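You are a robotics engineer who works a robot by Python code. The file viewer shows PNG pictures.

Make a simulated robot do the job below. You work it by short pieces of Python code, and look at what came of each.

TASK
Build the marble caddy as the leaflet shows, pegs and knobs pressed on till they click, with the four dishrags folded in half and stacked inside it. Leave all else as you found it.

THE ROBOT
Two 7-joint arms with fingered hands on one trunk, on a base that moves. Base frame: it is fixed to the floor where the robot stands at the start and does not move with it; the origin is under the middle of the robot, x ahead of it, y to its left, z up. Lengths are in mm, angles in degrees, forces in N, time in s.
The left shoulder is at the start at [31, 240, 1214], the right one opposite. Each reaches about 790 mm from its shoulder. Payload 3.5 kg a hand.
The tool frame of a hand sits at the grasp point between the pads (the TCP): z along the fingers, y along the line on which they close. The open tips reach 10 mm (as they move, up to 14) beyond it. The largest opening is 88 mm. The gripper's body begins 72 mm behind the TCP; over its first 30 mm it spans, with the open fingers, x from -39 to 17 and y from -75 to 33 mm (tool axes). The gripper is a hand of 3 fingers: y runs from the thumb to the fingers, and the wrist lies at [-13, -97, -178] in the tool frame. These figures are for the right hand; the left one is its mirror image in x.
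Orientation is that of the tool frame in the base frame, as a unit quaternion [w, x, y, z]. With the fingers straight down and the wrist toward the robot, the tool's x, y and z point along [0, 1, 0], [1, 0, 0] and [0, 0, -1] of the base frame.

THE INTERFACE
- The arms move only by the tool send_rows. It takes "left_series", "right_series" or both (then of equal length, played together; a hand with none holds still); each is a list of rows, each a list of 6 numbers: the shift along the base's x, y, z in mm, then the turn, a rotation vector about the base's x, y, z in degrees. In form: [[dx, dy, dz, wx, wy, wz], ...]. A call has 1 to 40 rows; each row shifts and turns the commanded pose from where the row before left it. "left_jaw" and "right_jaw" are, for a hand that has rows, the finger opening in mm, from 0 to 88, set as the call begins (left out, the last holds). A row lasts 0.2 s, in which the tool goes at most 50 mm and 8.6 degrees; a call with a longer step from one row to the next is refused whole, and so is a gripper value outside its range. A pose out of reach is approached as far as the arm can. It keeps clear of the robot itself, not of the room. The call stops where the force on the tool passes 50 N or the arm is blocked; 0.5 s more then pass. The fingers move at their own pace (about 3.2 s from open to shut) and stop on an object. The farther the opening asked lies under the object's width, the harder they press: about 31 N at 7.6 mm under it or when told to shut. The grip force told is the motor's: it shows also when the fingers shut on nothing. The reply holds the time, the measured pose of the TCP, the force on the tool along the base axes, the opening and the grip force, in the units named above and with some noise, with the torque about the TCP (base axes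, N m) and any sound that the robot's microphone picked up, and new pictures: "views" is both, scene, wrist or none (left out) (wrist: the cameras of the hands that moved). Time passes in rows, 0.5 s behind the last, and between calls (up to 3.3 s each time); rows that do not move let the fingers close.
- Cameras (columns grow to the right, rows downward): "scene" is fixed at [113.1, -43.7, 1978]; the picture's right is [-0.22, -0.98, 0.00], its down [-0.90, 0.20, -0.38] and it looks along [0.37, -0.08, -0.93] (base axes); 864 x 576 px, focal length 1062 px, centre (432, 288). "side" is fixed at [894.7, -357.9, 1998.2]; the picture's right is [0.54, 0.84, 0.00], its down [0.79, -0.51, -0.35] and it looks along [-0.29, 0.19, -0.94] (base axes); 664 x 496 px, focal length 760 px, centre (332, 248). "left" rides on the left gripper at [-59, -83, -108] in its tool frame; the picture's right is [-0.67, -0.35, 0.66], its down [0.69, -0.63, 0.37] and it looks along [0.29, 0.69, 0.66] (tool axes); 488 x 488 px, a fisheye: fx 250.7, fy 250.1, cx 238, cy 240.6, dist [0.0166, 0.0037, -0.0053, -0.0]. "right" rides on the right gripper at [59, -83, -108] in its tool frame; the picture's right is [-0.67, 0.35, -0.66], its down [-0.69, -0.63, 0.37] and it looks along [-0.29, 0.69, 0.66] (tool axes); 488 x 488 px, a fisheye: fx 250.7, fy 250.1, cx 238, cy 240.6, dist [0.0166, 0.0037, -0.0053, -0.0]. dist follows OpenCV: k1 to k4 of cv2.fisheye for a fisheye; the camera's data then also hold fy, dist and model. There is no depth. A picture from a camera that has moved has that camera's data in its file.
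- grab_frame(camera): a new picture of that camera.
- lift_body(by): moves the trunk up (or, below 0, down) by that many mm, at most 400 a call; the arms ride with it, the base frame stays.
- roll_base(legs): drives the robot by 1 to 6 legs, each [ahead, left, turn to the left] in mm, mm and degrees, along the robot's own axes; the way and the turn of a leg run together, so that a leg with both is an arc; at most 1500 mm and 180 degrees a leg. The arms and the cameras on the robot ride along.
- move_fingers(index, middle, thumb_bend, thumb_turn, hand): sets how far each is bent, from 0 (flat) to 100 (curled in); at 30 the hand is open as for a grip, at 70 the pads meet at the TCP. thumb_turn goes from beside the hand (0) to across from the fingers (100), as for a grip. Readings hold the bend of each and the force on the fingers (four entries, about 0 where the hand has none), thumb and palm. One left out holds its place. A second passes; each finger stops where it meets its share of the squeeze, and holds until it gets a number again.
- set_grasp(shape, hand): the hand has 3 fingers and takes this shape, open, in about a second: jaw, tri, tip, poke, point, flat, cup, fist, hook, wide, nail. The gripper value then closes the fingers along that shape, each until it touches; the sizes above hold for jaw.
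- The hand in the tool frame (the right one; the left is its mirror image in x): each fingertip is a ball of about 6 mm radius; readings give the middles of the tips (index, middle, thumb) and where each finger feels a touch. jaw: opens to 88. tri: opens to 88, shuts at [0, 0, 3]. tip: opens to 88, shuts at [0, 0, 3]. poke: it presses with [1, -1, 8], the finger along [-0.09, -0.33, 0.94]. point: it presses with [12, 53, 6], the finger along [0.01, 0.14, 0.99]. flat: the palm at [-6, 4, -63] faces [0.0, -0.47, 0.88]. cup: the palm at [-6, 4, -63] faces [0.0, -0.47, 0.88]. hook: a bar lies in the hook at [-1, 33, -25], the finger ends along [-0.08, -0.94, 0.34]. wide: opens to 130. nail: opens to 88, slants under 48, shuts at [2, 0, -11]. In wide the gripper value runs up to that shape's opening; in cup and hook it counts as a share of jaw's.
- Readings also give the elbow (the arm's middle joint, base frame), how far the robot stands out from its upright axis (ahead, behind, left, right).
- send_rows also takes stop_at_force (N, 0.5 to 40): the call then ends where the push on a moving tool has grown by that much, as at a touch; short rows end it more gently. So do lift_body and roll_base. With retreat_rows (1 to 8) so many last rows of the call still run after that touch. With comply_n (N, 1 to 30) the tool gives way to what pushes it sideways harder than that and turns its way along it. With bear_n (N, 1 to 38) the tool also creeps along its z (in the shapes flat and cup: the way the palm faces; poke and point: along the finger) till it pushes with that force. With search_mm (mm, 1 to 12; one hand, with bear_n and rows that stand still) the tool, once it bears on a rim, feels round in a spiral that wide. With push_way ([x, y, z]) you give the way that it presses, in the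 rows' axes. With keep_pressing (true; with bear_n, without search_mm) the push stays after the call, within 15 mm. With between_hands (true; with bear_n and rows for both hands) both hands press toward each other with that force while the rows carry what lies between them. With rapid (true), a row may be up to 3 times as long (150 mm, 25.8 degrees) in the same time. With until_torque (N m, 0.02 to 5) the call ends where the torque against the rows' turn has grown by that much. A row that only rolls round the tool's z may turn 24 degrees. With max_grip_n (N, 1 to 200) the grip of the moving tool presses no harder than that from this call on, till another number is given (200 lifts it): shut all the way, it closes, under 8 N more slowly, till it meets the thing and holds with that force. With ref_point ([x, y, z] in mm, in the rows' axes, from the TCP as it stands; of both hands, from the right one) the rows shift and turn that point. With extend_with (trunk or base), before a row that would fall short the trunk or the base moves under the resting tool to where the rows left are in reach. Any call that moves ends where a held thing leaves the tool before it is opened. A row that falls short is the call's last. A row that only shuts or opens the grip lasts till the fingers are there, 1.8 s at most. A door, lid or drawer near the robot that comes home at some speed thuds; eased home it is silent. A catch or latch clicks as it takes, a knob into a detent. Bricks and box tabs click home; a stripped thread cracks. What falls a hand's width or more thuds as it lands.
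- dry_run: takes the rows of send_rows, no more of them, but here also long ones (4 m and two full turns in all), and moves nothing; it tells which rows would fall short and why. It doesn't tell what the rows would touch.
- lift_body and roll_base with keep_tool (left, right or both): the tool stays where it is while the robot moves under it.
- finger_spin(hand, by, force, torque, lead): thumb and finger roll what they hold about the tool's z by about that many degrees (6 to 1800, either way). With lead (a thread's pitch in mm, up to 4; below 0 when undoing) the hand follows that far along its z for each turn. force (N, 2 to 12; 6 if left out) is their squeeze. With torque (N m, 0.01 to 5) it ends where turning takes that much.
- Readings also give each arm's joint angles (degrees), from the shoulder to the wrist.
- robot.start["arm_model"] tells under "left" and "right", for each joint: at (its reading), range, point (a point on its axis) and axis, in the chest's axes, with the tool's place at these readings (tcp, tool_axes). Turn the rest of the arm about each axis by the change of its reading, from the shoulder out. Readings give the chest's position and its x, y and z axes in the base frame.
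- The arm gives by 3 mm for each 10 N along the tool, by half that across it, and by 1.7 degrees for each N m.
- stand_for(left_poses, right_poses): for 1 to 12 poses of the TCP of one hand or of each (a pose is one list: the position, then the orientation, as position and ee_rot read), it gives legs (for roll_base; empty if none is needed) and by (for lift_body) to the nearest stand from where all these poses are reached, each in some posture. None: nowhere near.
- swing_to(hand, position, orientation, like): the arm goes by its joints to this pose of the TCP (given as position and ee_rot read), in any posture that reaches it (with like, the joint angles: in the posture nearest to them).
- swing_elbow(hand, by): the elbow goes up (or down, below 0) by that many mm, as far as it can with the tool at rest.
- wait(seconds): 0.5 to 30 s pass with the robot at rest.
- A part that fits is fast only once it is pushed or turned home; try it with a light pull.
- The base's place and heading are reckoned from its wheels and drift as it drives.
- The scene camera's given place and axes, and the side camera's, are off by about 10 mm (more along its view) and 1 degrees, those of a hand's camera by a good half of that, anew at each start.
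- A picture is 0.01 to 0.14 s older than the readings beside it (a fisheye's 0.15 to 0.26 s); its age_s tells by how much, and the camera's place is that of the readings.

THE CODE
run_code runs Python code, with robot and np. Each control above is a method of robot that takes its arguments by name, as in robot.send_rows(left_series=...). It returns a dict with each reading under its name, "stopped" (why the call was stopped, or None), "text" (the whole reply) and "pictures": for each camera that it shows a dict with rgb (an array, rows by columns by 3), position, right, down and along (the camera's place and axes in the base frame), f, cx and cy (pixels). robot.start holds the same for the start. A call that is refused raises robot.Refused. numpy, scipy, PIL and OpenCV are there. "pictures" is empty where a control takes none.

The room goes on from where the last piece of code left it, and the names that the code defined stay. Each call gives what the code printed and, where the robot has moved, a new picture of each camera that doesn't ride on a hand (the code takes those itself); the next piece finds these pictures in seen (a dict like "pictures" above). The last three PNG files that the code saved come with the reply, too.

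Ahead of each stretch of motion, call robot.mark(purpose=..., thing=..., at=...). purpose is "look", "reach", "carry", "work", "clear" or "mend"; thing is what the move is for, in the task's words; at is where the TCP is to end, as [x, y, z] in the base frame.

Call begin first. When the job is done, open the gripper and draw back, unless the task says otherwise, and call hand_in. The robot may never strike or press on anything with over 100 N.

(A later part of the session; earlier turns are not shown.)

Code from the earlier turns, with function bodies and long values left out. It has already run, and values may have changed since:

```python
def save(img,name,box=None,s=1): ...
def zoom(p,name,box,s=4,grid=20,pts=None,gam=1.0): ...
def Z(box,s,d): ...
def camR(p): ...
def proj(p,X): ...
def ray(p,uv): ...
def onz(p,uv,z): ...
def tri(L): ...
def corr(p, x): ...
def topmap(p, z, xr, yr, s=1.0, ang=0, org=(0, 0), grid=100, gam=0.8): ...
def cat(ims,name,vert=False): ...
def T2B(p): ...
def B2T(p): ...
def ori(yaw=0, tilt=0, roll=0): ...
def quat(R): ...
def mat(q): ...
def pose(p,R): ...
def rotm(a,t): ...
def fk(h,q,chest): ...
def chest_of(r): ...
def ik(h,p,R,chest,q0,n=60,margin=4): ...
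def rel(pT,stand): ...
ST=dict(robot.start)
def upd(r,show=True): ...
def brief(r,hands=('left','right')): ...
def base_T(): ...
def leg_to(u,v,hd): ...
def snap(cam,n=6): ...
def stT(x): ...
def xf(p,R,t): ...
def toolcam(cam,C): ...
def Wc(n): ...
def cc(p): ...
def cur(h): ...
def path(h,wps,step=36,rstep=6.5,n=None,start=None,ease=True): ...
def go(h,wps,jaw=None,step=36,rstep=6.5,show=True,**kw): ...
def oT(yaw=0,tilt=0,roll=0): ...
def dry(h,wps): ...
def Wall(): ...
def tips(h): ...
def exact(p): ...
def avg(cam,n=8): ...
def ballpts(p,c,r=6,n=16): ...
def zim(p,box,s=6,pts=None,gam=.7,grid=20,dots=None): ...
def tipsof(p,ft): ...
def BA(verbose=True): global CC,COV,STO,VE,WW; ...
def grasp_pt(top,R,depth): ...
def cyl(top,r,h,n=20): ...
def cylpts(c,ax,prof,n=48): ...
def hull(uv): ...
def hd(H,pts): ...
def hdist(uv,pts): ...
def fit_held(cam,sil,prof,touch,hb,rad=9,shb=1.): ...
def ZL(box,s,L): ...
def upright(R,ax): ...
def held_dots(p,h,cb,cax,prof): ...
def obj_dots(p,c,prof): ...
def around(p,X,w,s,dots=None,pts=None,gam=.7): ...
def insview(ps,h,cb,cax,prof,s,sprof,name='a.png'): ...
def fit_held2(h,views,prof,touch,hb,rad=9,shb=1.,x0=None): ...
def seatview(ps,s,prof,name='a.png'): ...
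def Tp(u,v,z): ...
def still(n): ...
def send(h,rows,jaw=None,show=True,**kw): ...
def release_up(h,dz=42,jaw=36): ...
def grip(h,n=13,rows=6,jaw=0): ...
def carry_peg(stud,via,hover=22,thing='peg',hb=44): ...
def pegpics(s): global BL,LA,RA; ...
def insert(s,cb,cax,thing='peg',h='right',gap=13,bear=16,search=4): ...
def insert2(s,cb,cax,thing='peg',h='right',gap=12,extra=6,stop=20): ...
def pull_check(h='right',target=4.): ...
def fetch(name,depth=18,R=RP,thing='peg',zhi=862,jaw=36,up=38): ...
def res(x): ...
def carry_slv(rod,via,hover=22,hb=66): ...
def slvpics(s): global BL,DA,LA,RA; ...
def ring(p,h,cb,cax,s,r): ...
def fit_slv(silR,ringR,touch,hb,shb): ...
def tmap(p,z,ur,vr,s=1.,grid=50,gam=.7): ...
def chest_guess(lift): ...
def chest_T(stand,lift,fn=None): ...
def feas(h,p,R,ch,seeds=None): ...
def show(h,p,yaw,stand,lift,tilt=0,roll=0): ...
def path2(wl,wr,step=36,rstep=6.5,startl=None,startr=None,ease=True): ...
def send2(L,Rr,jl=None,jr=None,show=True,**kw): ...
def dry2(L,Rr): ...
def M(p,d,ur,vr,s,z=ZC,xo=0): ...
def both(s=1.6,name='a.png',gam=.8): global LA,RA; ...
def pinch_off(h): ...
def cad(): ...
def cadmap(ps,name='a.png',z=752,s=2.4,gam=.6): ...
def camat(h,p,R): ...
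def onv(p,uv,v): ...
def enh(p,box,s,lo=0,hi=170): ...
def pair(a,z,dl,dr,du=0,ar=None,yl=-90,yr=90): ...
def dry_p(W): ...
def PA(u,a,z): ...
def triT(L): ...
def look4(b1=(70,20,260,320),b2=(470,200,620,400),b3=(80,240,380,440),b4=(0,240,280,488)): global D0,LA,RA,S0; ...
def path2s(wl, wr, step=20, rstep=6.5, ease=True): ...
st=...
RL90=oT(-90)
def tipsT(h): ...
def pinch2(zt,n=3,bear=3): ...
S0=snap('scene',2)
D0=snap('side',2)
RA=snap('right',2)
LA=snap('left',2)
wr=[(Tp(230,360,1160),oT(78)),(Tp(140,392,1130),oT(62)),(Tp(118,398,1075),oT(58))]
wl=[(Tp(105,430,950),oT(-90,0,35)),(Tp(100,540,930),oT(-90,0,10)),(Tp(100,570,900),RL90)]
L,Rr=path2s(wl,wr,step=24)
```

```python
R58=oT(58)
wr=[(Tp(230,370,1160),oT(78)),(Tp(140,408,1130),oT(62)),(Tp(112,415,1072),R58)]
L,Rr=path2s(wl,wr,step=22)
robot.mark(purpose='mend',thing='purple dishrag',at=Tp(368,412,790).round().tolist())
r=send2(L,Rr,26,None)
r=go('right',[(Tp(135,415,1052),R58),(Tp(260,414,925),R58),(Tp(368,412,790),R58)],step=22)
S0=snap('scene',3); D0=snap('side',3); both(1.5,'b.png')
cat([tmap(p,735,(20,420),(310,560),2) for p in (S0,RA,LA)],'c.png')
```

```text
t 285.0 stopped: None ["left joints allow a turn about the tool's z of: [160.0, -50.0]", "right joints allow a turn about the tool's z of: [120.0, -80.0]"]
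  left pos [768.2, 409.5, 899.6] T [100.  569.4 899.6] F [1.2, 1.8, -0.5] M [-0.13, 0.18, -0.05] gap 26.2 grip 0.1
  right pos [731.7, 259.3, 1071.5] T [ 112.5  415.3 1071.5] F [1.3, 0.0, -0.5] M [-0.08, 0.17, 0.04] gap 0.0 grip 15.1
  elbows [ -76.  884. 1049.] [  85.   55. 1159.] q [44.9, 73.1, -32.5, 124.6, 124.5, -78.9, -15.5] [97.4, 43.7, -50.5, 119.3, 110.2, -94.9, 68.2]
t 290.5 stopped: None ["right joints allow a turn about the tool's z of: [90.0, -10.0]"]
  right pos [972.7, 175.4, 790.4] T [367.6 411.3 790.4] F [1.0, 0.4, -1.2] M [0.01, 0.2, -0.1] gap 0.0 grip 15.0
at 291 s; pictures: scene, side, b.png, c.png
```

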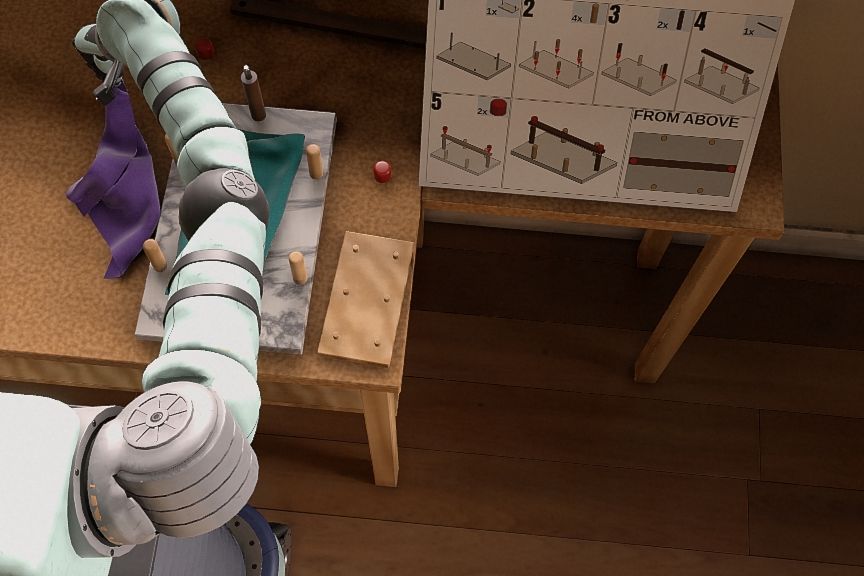

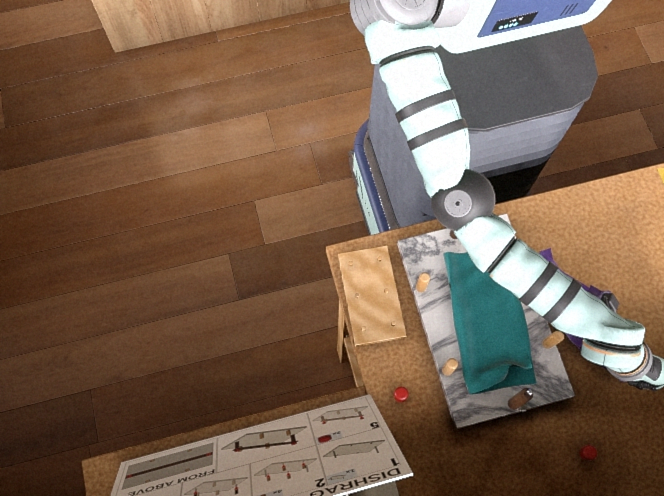

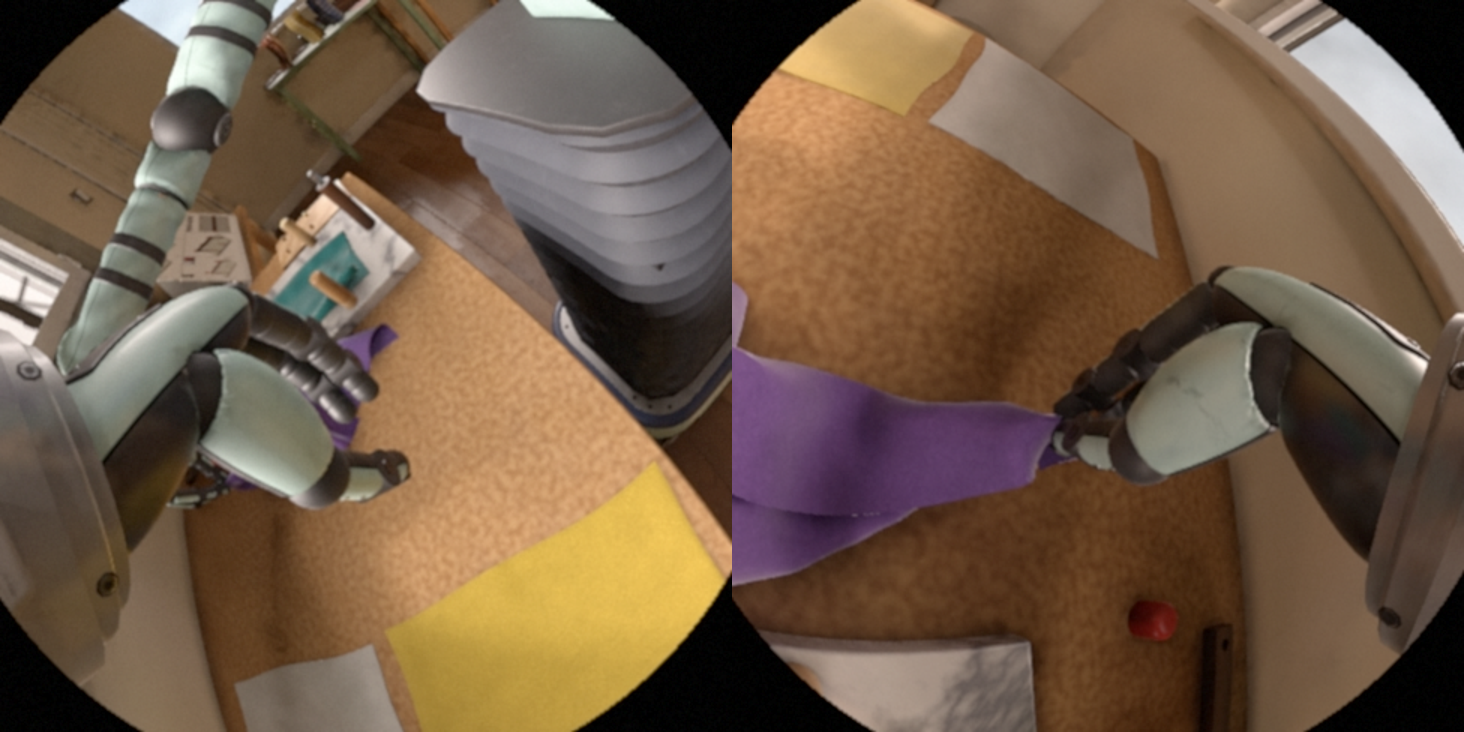

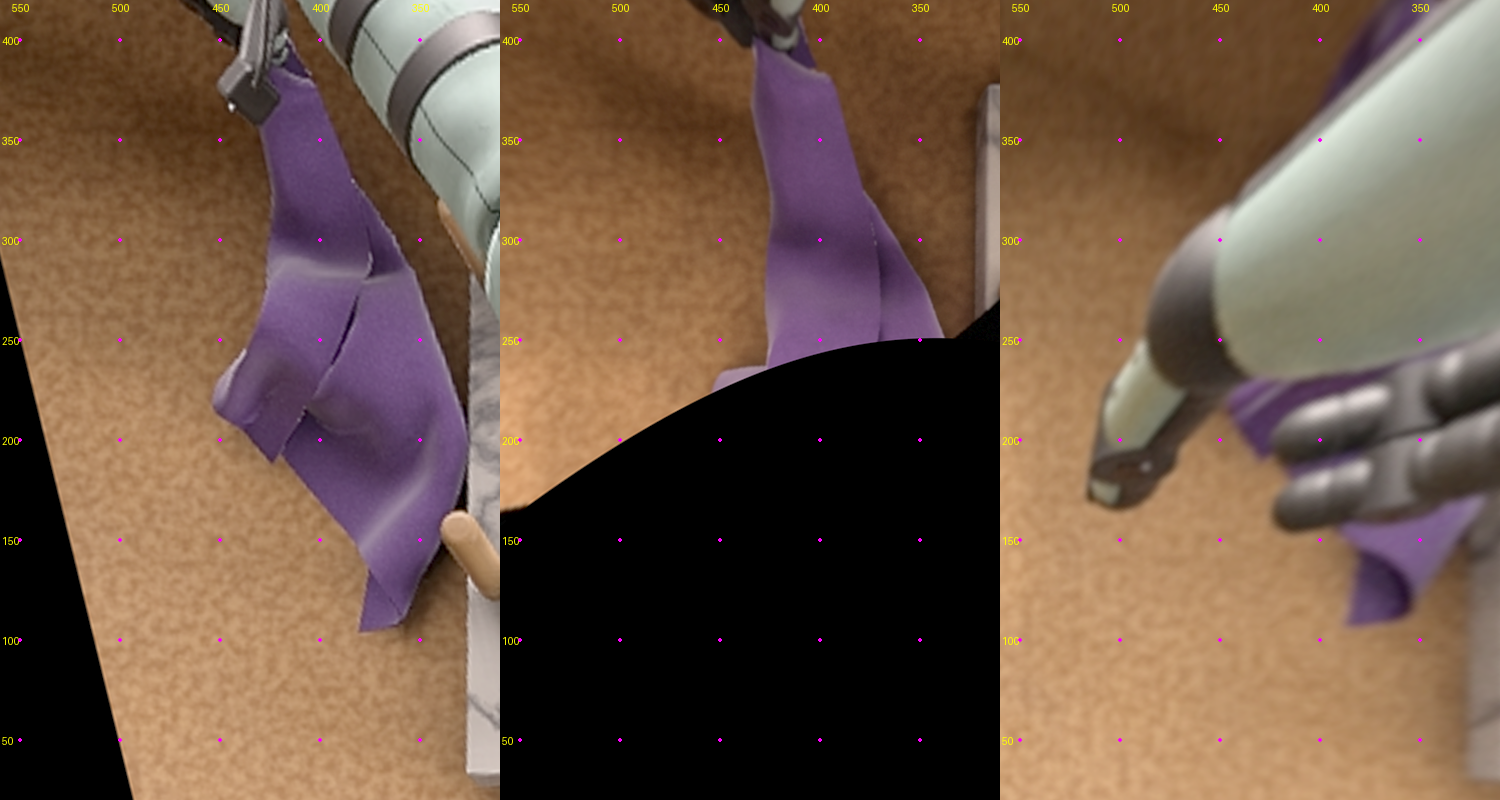

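```python
S0=snap('scene',8); LA=snap('left',8)
cat([tmap(S0,735,(150,300),(350,480),6,grid=10,gam=.6),zim(LA,(205,255,260,315),14,grid=10,gam=.6)],'a.png')
print(triT([(S0,(82,214)),(LA,(232.5,301))]))
```

```text
(array([215.6, 439.2, 713.2]), [[-0.7, -9.8], [6.9, -4.3]])
at 291 s; pictures: a.png
```

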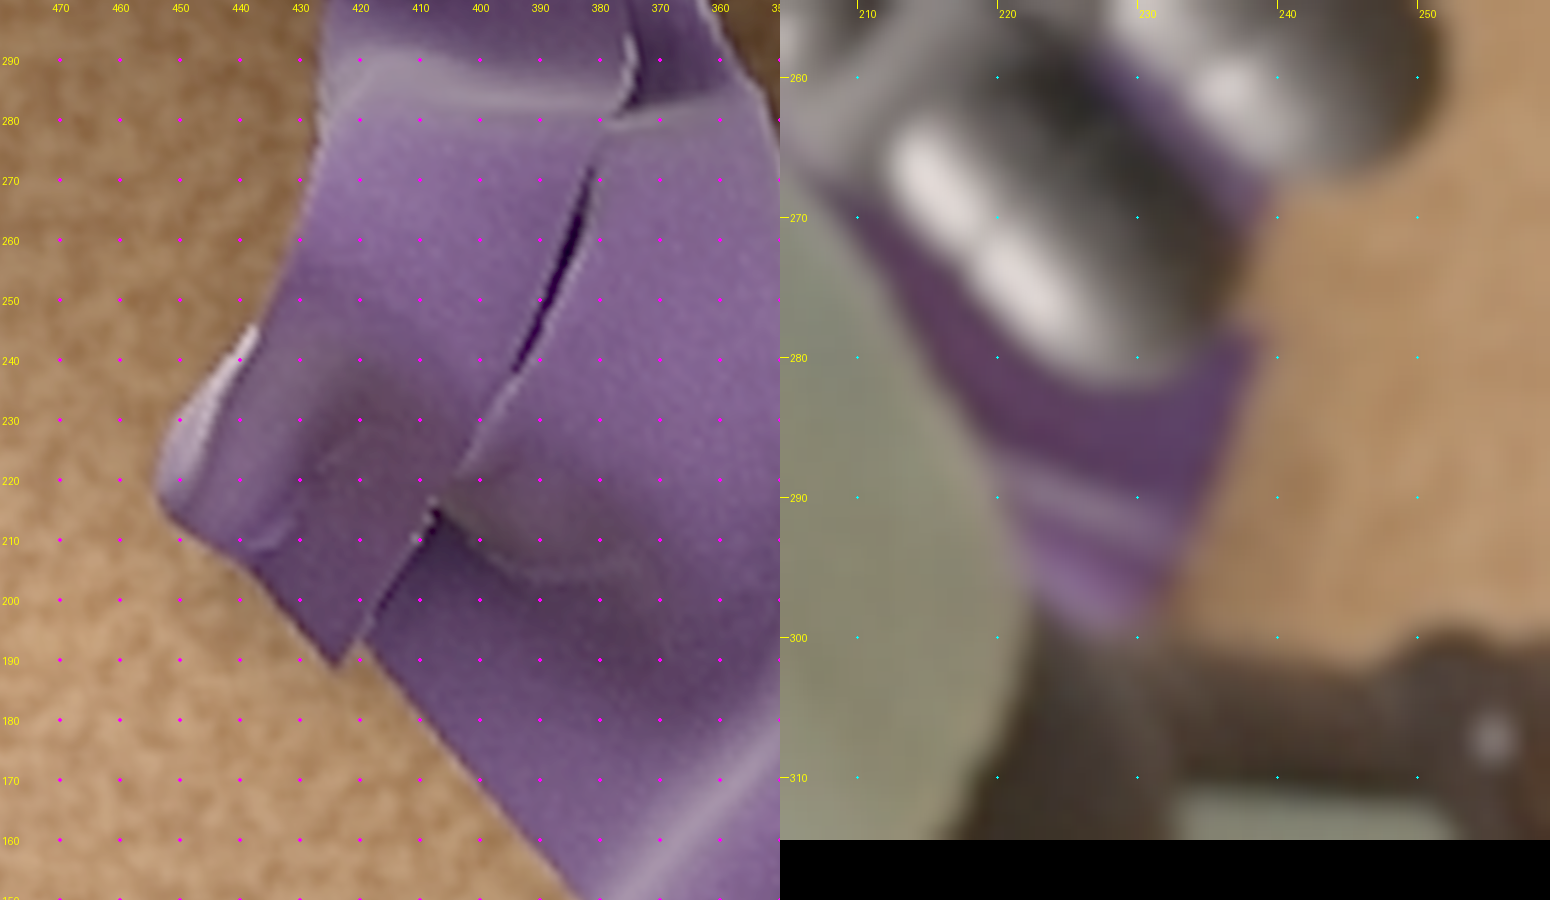

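```python
RLd=oT(-74)
robot.mark(purpose='mend',thing='purple dishrag',at=Tp(214,429,764).round().tolist())
r=go('left',[(Tp(180,470,830),oT(-78)),(Tp(212,431,785),RLd),(Tp(213,429,766),RLd)],jaw=22,step=30)
LA=snap('left',6); S0=snap('scene',4)
print(tipsT('left'))
cat([zim(LA,(150,180,350,400),3.8,grid=20,gam=.6),tmap(LA,740,(160,270),(370,480),7,grid=10,gam=.6)],'a.png')
```

```text
t 293.5 stopped: None ["left joints allow a turn about the tool's z of: [100.0, -130.0]"]
  left pos [831.1, 240.7, 765.7] T [212.7 428.9 765.7] F [-1.2, 1.3, -2.0] M [-0.33, -0.13, -0.06] gap 20.1 grip 0.0
[[212.6 411.9 761.7]
 [226.5 415.5 762. ]
 [208.6 444.3 763.6]]
at 294 s; pictures: scene, side, a.png
```

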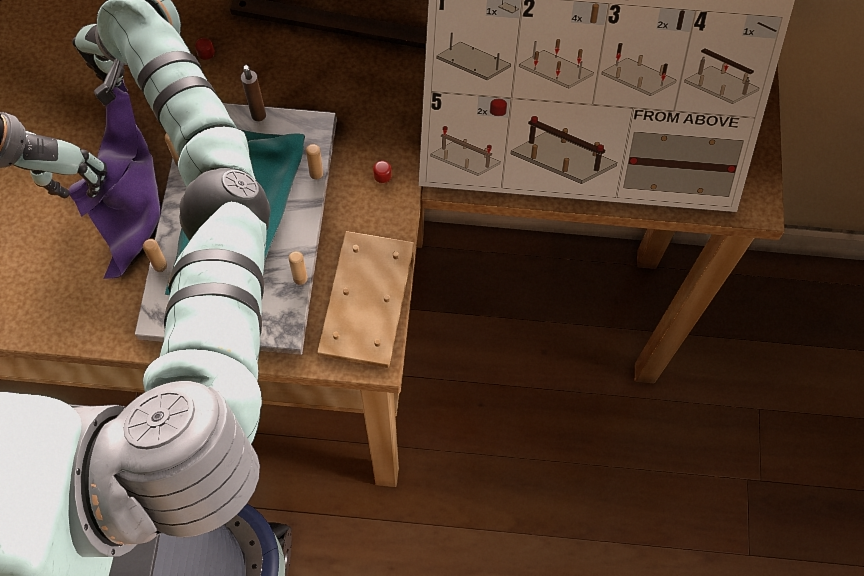

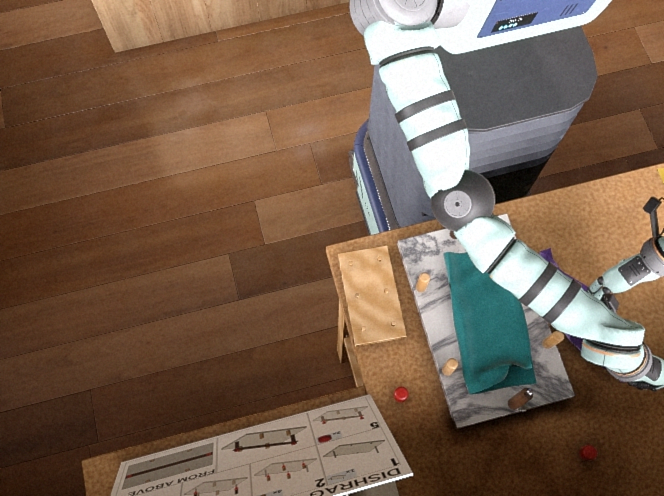

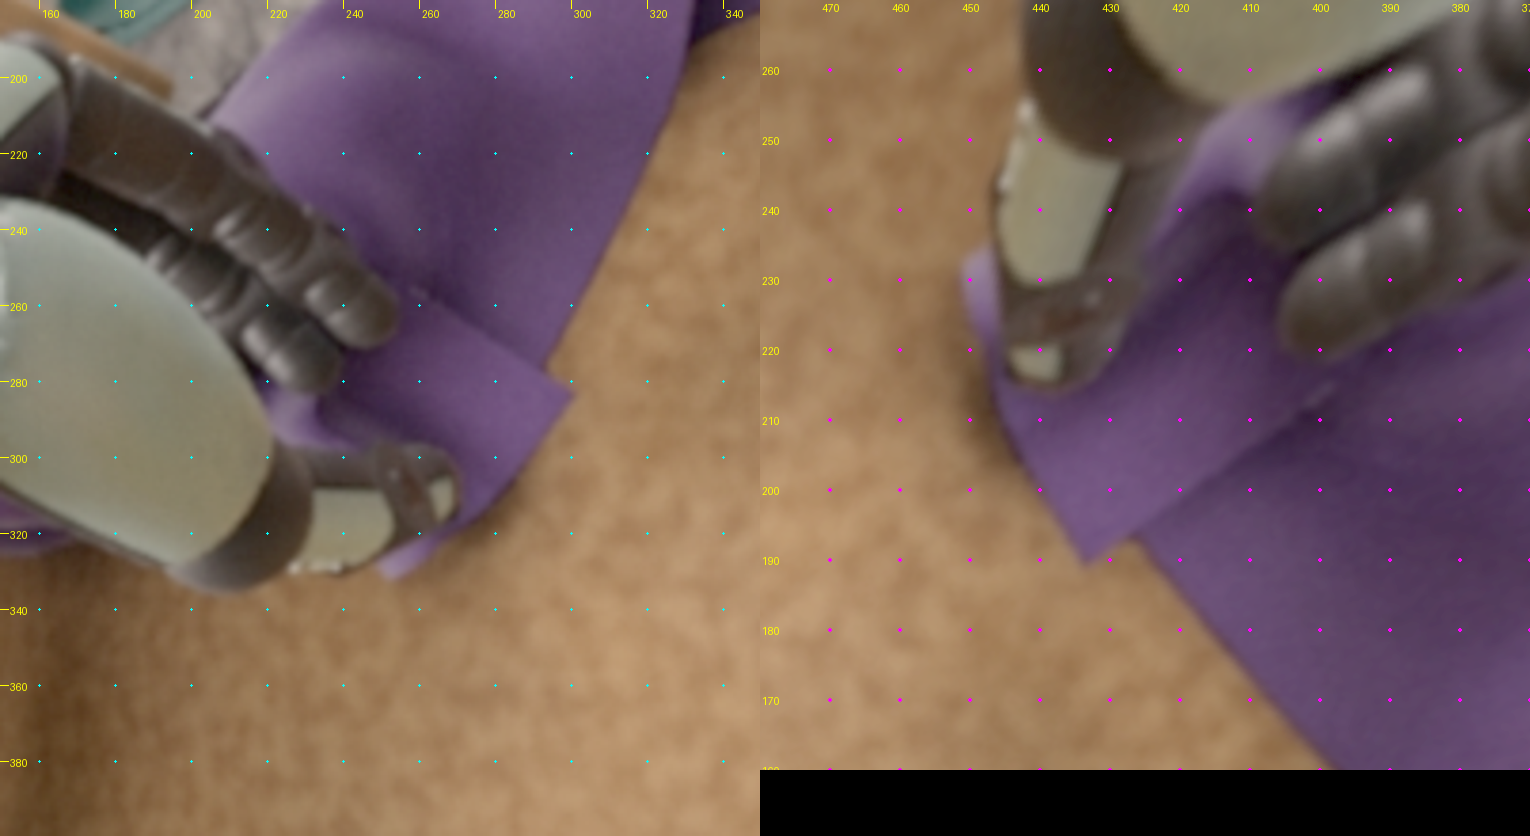

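```python
def px(p,T): return proj(cc(p),Tp(*T))[0]
c2s=px(S0,(188.5,423.5,735)); hs=px(S0,(216,407.5,735)); 
print('C2',triT([(S0,c2s),(LA,(300.5,283.5))]))
print('hem',triT([(S0,hs),(LA,(259,255.5))]))
print('side',triT([(S0,px(S0,(205,438,735))),(LA,(283,310))]))
print('fold',triT([(S0,px(S0,(216,454,735))),(LA,(266,321))]),triT([(S0,px(S0,(245,438,735))),(LA,(252,332))]))
```

```text
C2 (array([194.1, 427.3, 725.6]), [[0.1, -0.9], [1.6, -0.4]])
hem (array([210.5, 403.3, 746.1]), [[0.0, 0.1], [-0.1, 0.0]])
side (array([209.9, 440.9, 728.8]), [[0.0, -1.3], [2.5, -0.8]])
fold (array([212.8, 449.9, 746.9]), [[-0.2, -1.8], [3.6, -1.4]]) (array([251.2, 443.9, 718. ]), [[0.4, 1.7], [-2.6, 1.2]])
at 294 s; pictures: none, as the robot has not moved
```

```python
d=Tp(217,425.5,752)-cur('left')[0]
r=send('left',[np.r_[d*[.9,.9,.45],0,0,0].tolist(),np.r_[d*[.1,.1,.55],0,0,0].tolist()]+still(5),bear_n=3)
r=send('left',still(6),0,bear_n=3,max_grip_n=11)
print(ST['left_fingertips'])
r=go('left',[(Tp(205,418,795),oT(-70))],step=16)
S0=snap('scene',3); both(1.5,'b.png')
cat([zim(S0,(30,60,190,300),3.4)],'a.png')
print(ST['left_fingertips'])
```

```text
t 295.1 stopped: None ["left joints allow a turn about the tool's z of: [90.0, -130.0]"]
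  left pos [834.7, 236.4, 743.4] T [217.5 425.9 743.4] F [0.9, 1.2, 3.5] M [-0.36, -0.03, -0.19] gap 22.4 grip 0.1
t 298.1 stopped: None ["left joints allow a turn about the tool's z of: [90.0, -130.0]"]
  left pos [834.5, 236.1, 743.4] T [217.4 425.6 743.4] F [0.2, 1.6, 2.2] M [-0.3, -0.05, -0.22] gap 0.0 grip 10.5
[[-4.8, 3.0, 3.2], [9.6, 0.7, 3.7], [0.3, -2.7, 3.1]]
t 300.3 stopped: None ["left joints allow a turn about the tool's z of: [100.0, -120.0]"]
  left pos [820.8, 232.9, 792.5] T [205.4 418.2 792.5] F [0.8, 2.5, -1.6] M [-0.38, 0.17, -0.24] gap 0.0 grip 3.2
[[-6.5, 2.3, 2.7], [9.3, 0.7, 1.7], [0.3, -4.9, 2.1]]
at 301 s; pictures: scene, side, b.png, a.png
```

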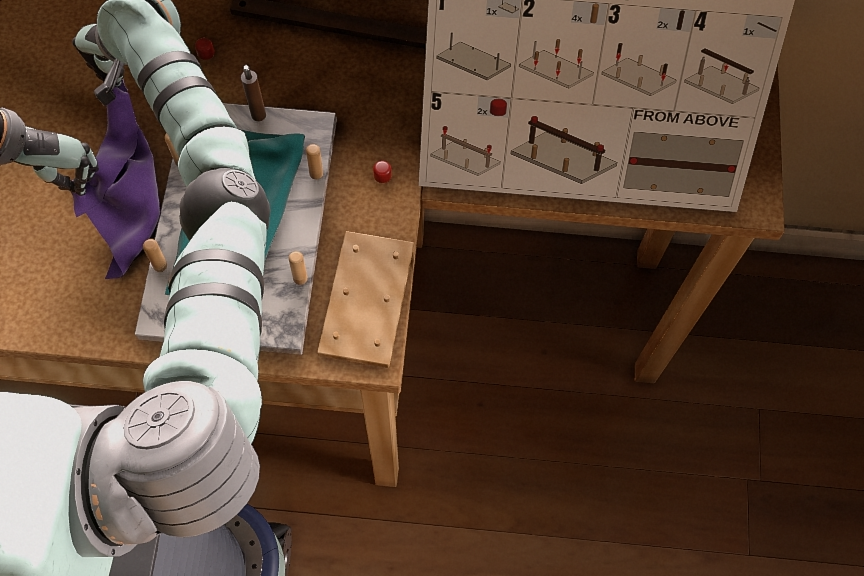

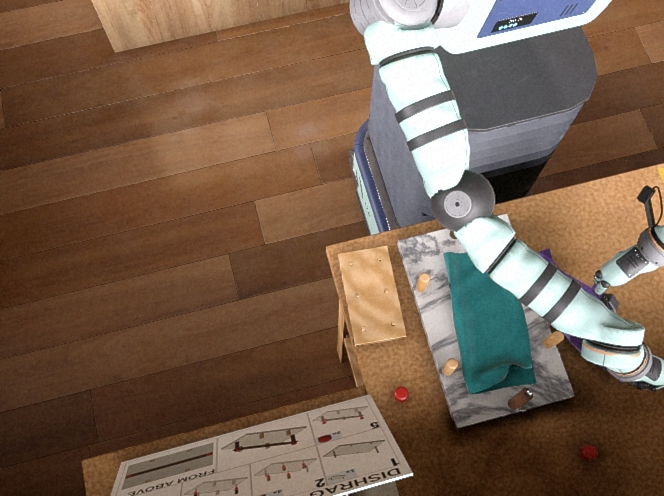

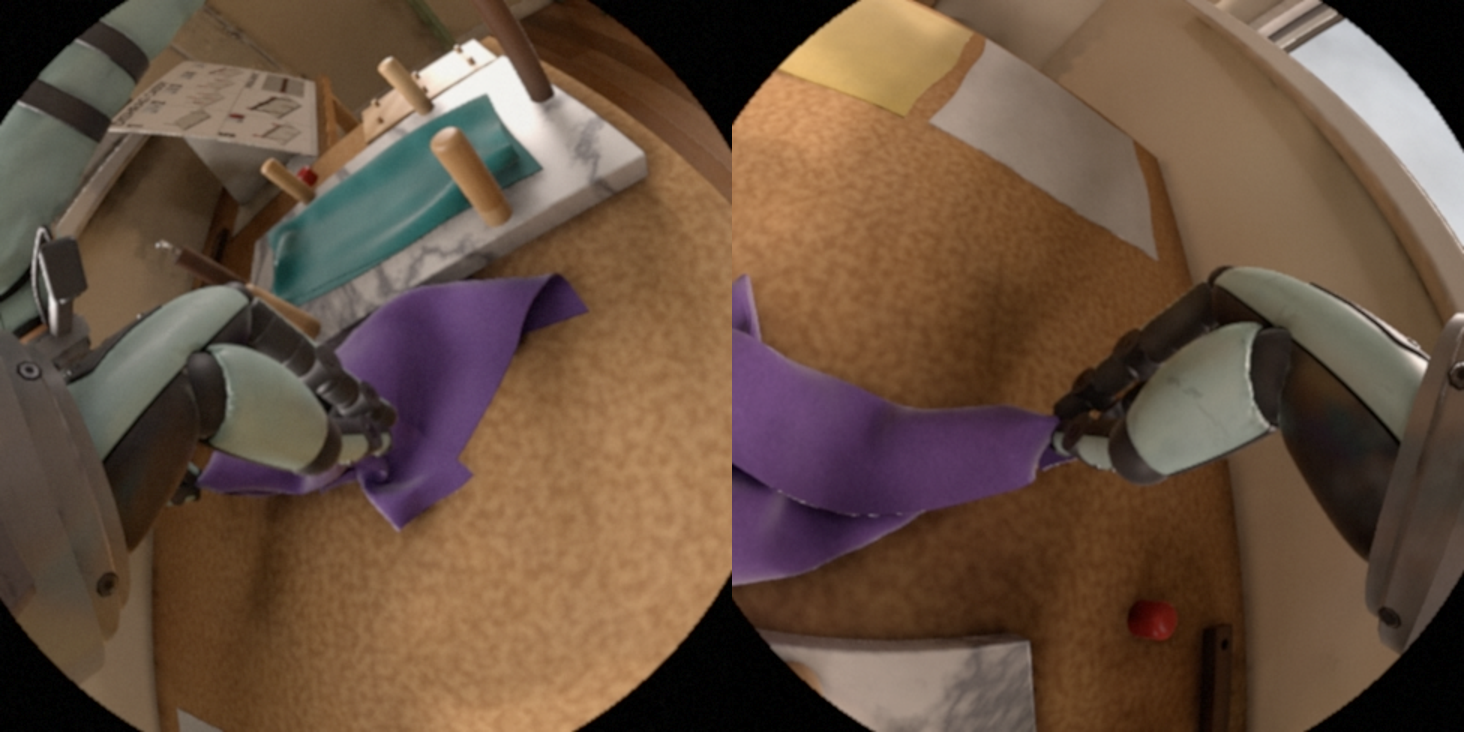

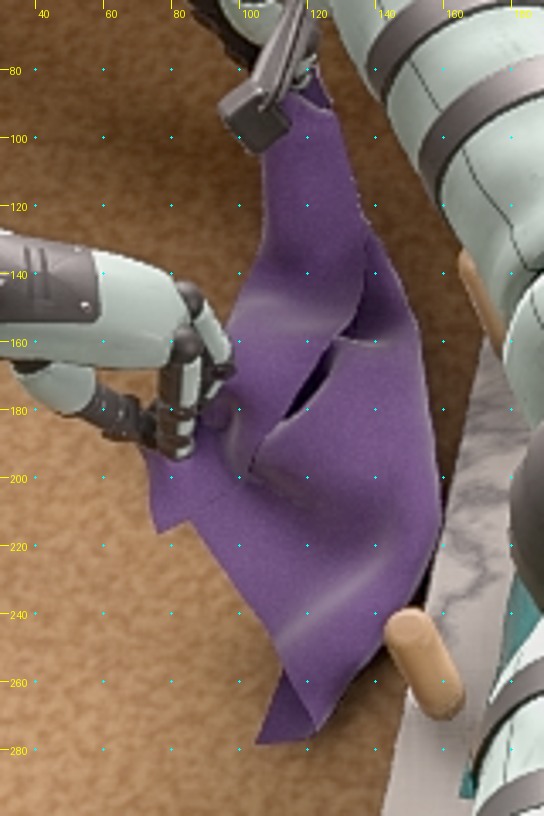

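```python
S0=snap('scene',8); LA=snap('left',8)
cat([tmap(S0,733,(160,280),(370,480),6.5,grid=10,gam=.55),tmap(LA,733,(160,280),(370,480),6.5,grid=10,gam=.55)],'a.png')
cat([zim(LA,(215,270,335,365),8,grid=10,gam=.55)],'b.png')
print(ST['left_gripper_force'])
```

```text
3.2
at 303 s; pictures: a.png, b.png
```

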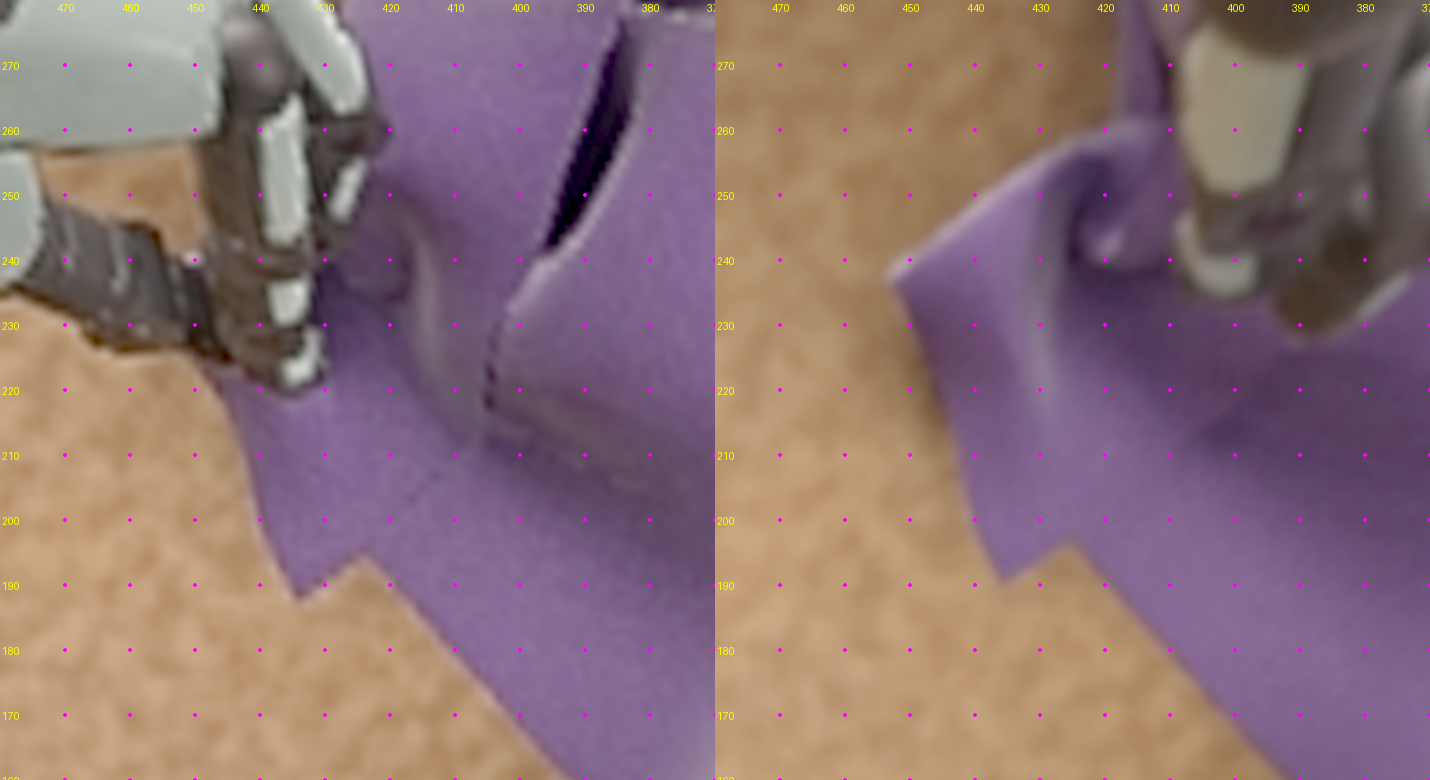

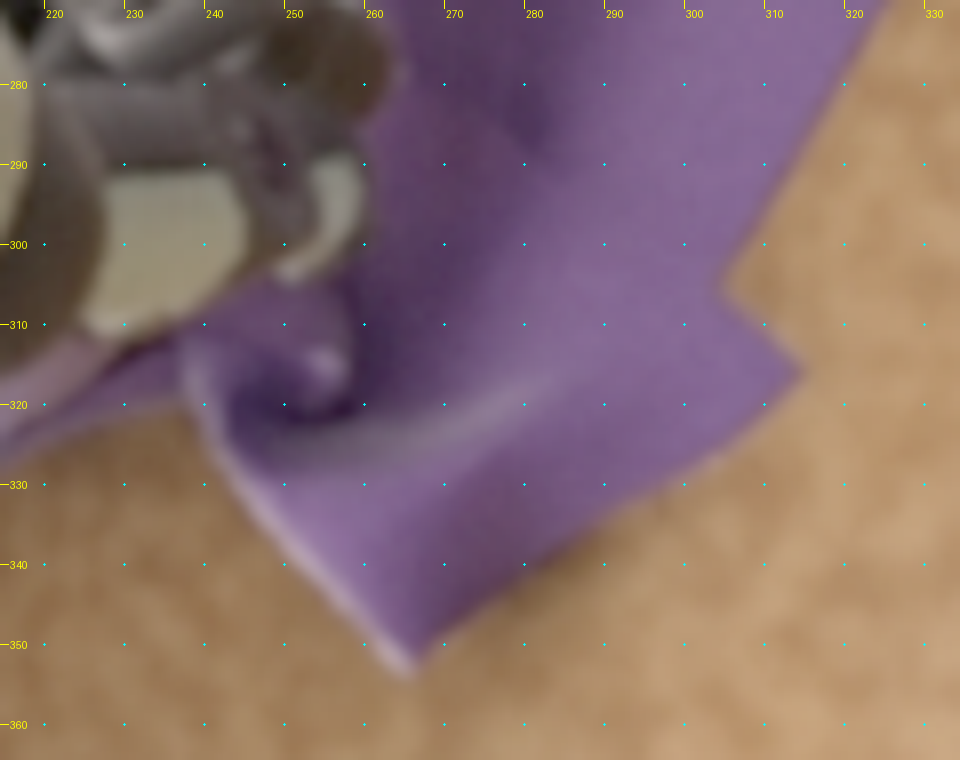

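```python
RLh=oT(-38)
robot.mark(purpose='mend',thing='purple dishrag',at=Tp(215.5,421.5,744).round().tolist())
r=go('left',[(Tp(214,421,775),oT(-42)),(Tp(215.5,421.5,752),RLh)],jaw=27,step=14)
r=send('left',[[0,0,-4,0,0,0]]+still(4),bear_n=3.5)
print(tipsT('left'))
LA=snap('left',4); cat([zim(LA,(150,180,350,400),3.8,grid=20,gam=.6),tmap(LA,735,(160,270),(370,480),7,grid=10,gam=.6)],'a.png')
```

```text
t 305.2 stopped: None ["left joints allow a turn about the tool's z of: [120.0, -90.0]"]
  left pos [830.4, 232.8, 752.4] T [214.5 421.2 752.4] F [0.6, 0.9, -1.3] M [-0.26, 0.09, -0.14] gap 25.8 grip 0.1
t 306.7 stopped: None ["left joints allow a turn about the tool's z of: [130.0, -90.0]"]
  left pos [830.7, 233.1, 744.9] T [214.7 421.5 744.9] F [-0.9, 1.8, 2.5] M [-0.5, -0.17, 0.03] gap 24.8 grip 0.0
[[226.2 405.8 741.5]
 [235.9 418.1 741.9]
 [198.4 433.8 742.2]]
at 307 s; pictures: scene, side, a.png
```

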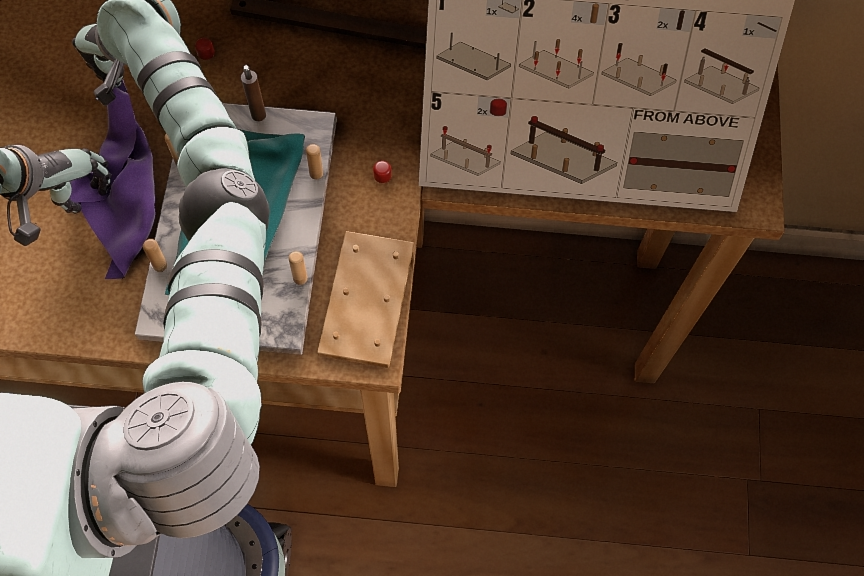

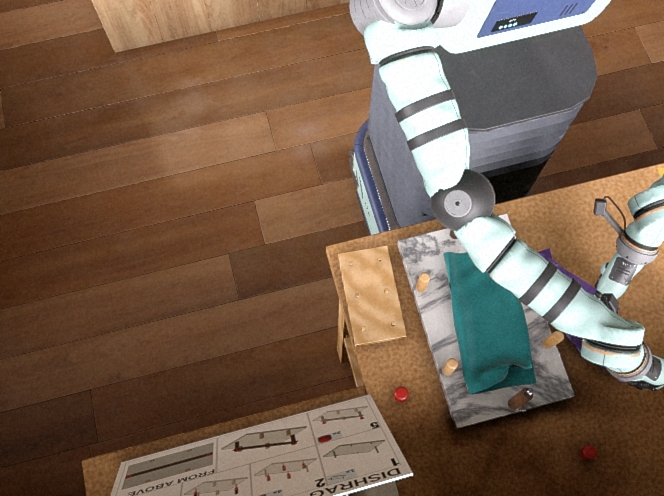

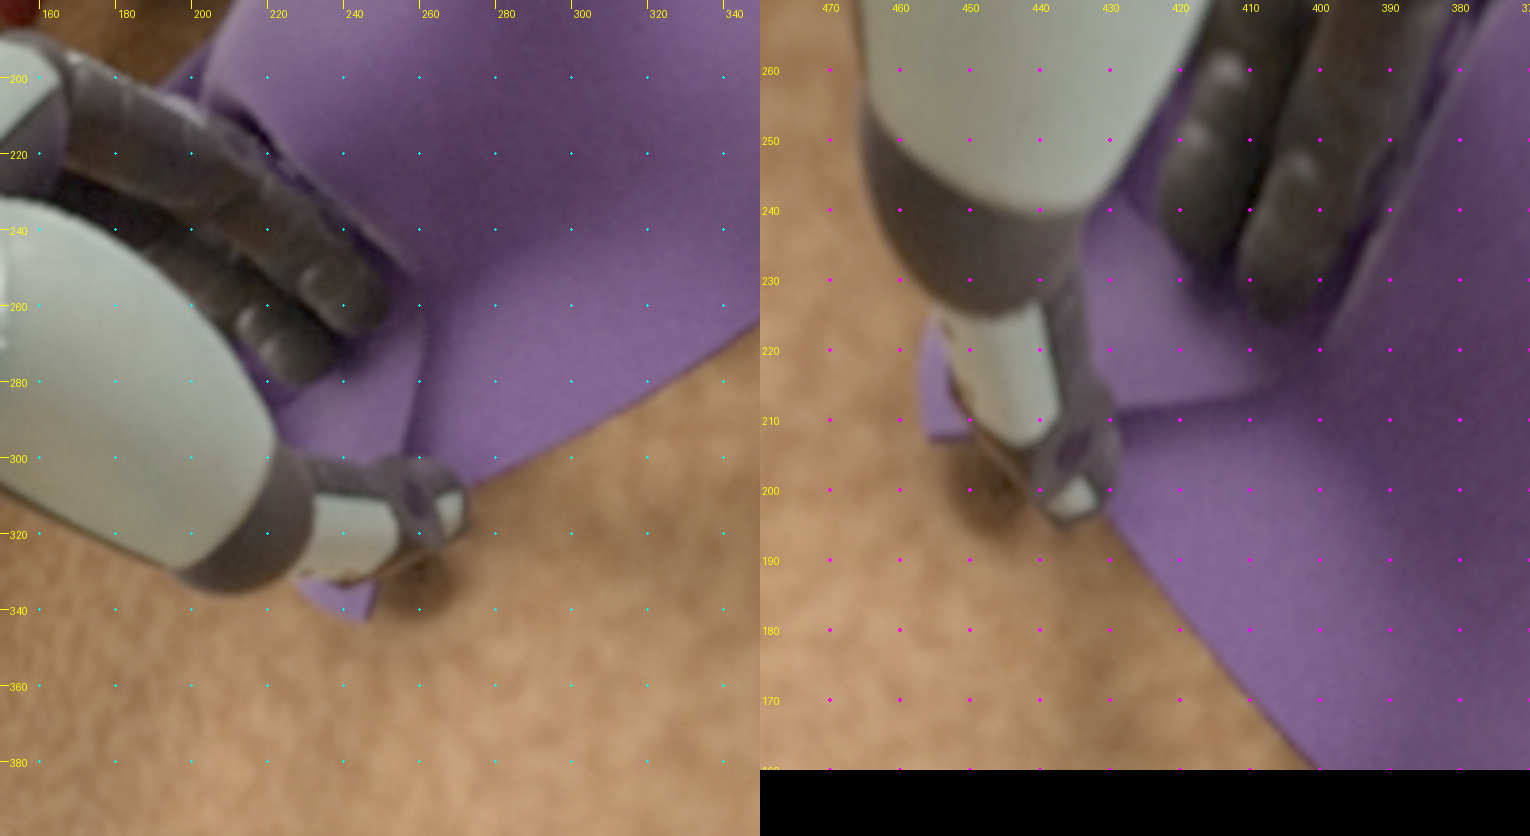

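```python
S0=snap('scene',8); D0=snap('side',4)
cat([zim(S0,(40,140,130,230),9,grid=10,gam=.55),tmap(S0,740,(170,270),(380,480),7,grid=10,gam=.55)],'a.png')
print([B2T(onz(cc(LA),(245.5,342.5),z)).round(1).tolist() for z in (732,740,750,760)])
print([px(S0,B2T(onz(cc(LA),(245.5,342.5),z))).round(1).tolist() for z in (732,740,750,760)])
```

```text
[[210.1, 456.7, 732.0], [203.7, 454.9, 740.0], [195.7, 452.7, 750.0], [187.8, 450.5, 760.0]]
[[63.0, 200.3], [61.4, 201.9], [59.3, 204.0], [57.2, 206.1]]
at 307 s; pictures: a.png
```

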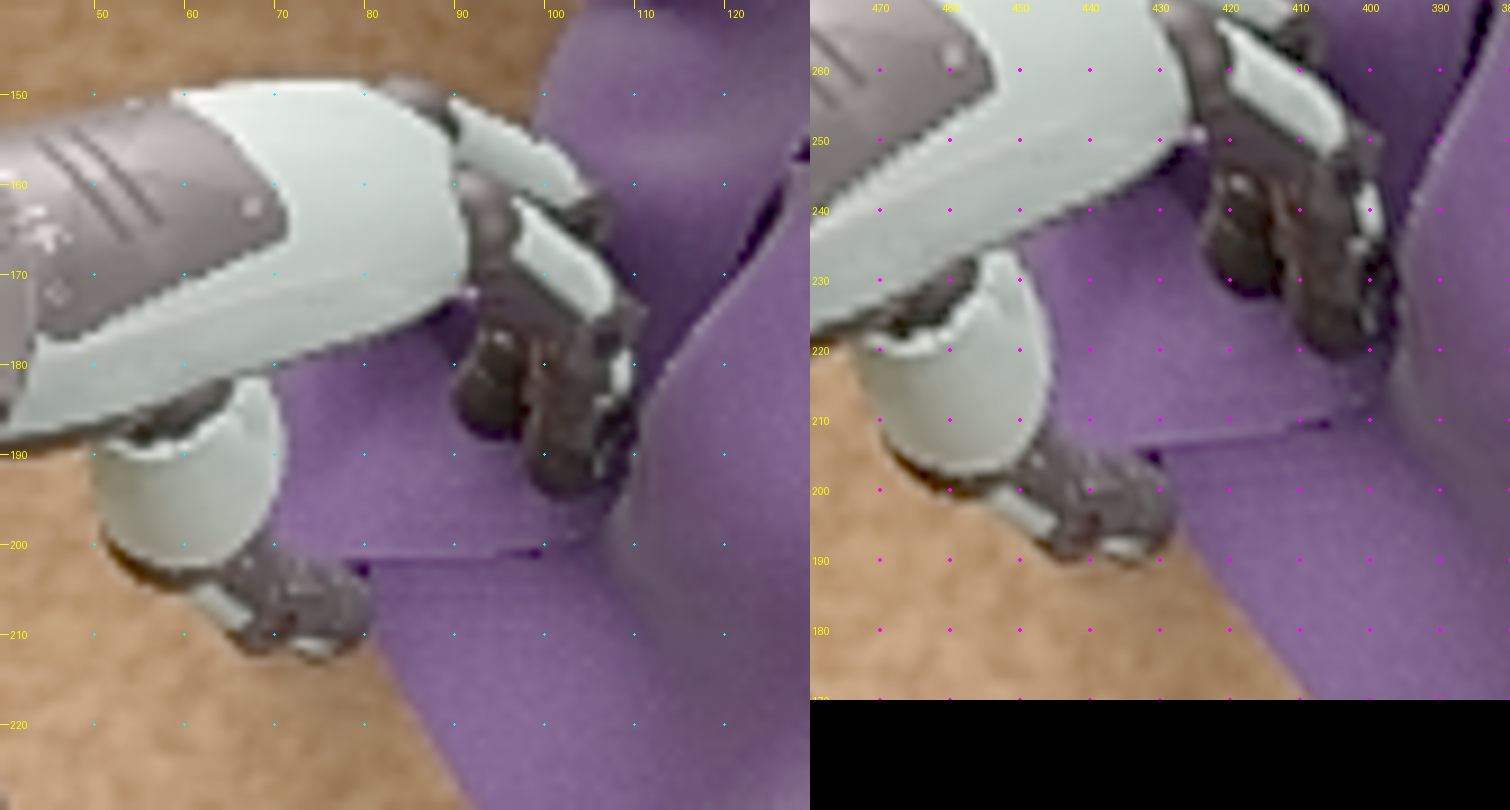

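```python
RLk=oT(-80)
r=go('left',[(Tp(214,423,760),oT(-45)),(Tp(216,426,760),RLk)],step=14)
print(tipsT('left'))
LA=snap('left',4); S0=snap('scene',4)
cat([tmap(S0,738,(170,270),(380,480),7,grid=10,gam=.55),tmap(LA,738,(170,270),(380,480),7,grid=10,gam=.6)],'a.png')
```

```text
t 308.9 stopped: None ["left joints allow a turn about the tool's z of: [90.0, -140.0]"]
  left pos [833.5, 236.6, 757.7] T [216.3 425.7 757.7] F [-0.9, 1.3, -2.4] M [-0.28, -0.03, -0.05] gap 24.8 grip 0.0
[[214.3 406.3 754.3]
 [228.7 407.3 753.4]
 [212.3 445.7 755. ]]
at 309 s; pictures: scene, side, a.png
```

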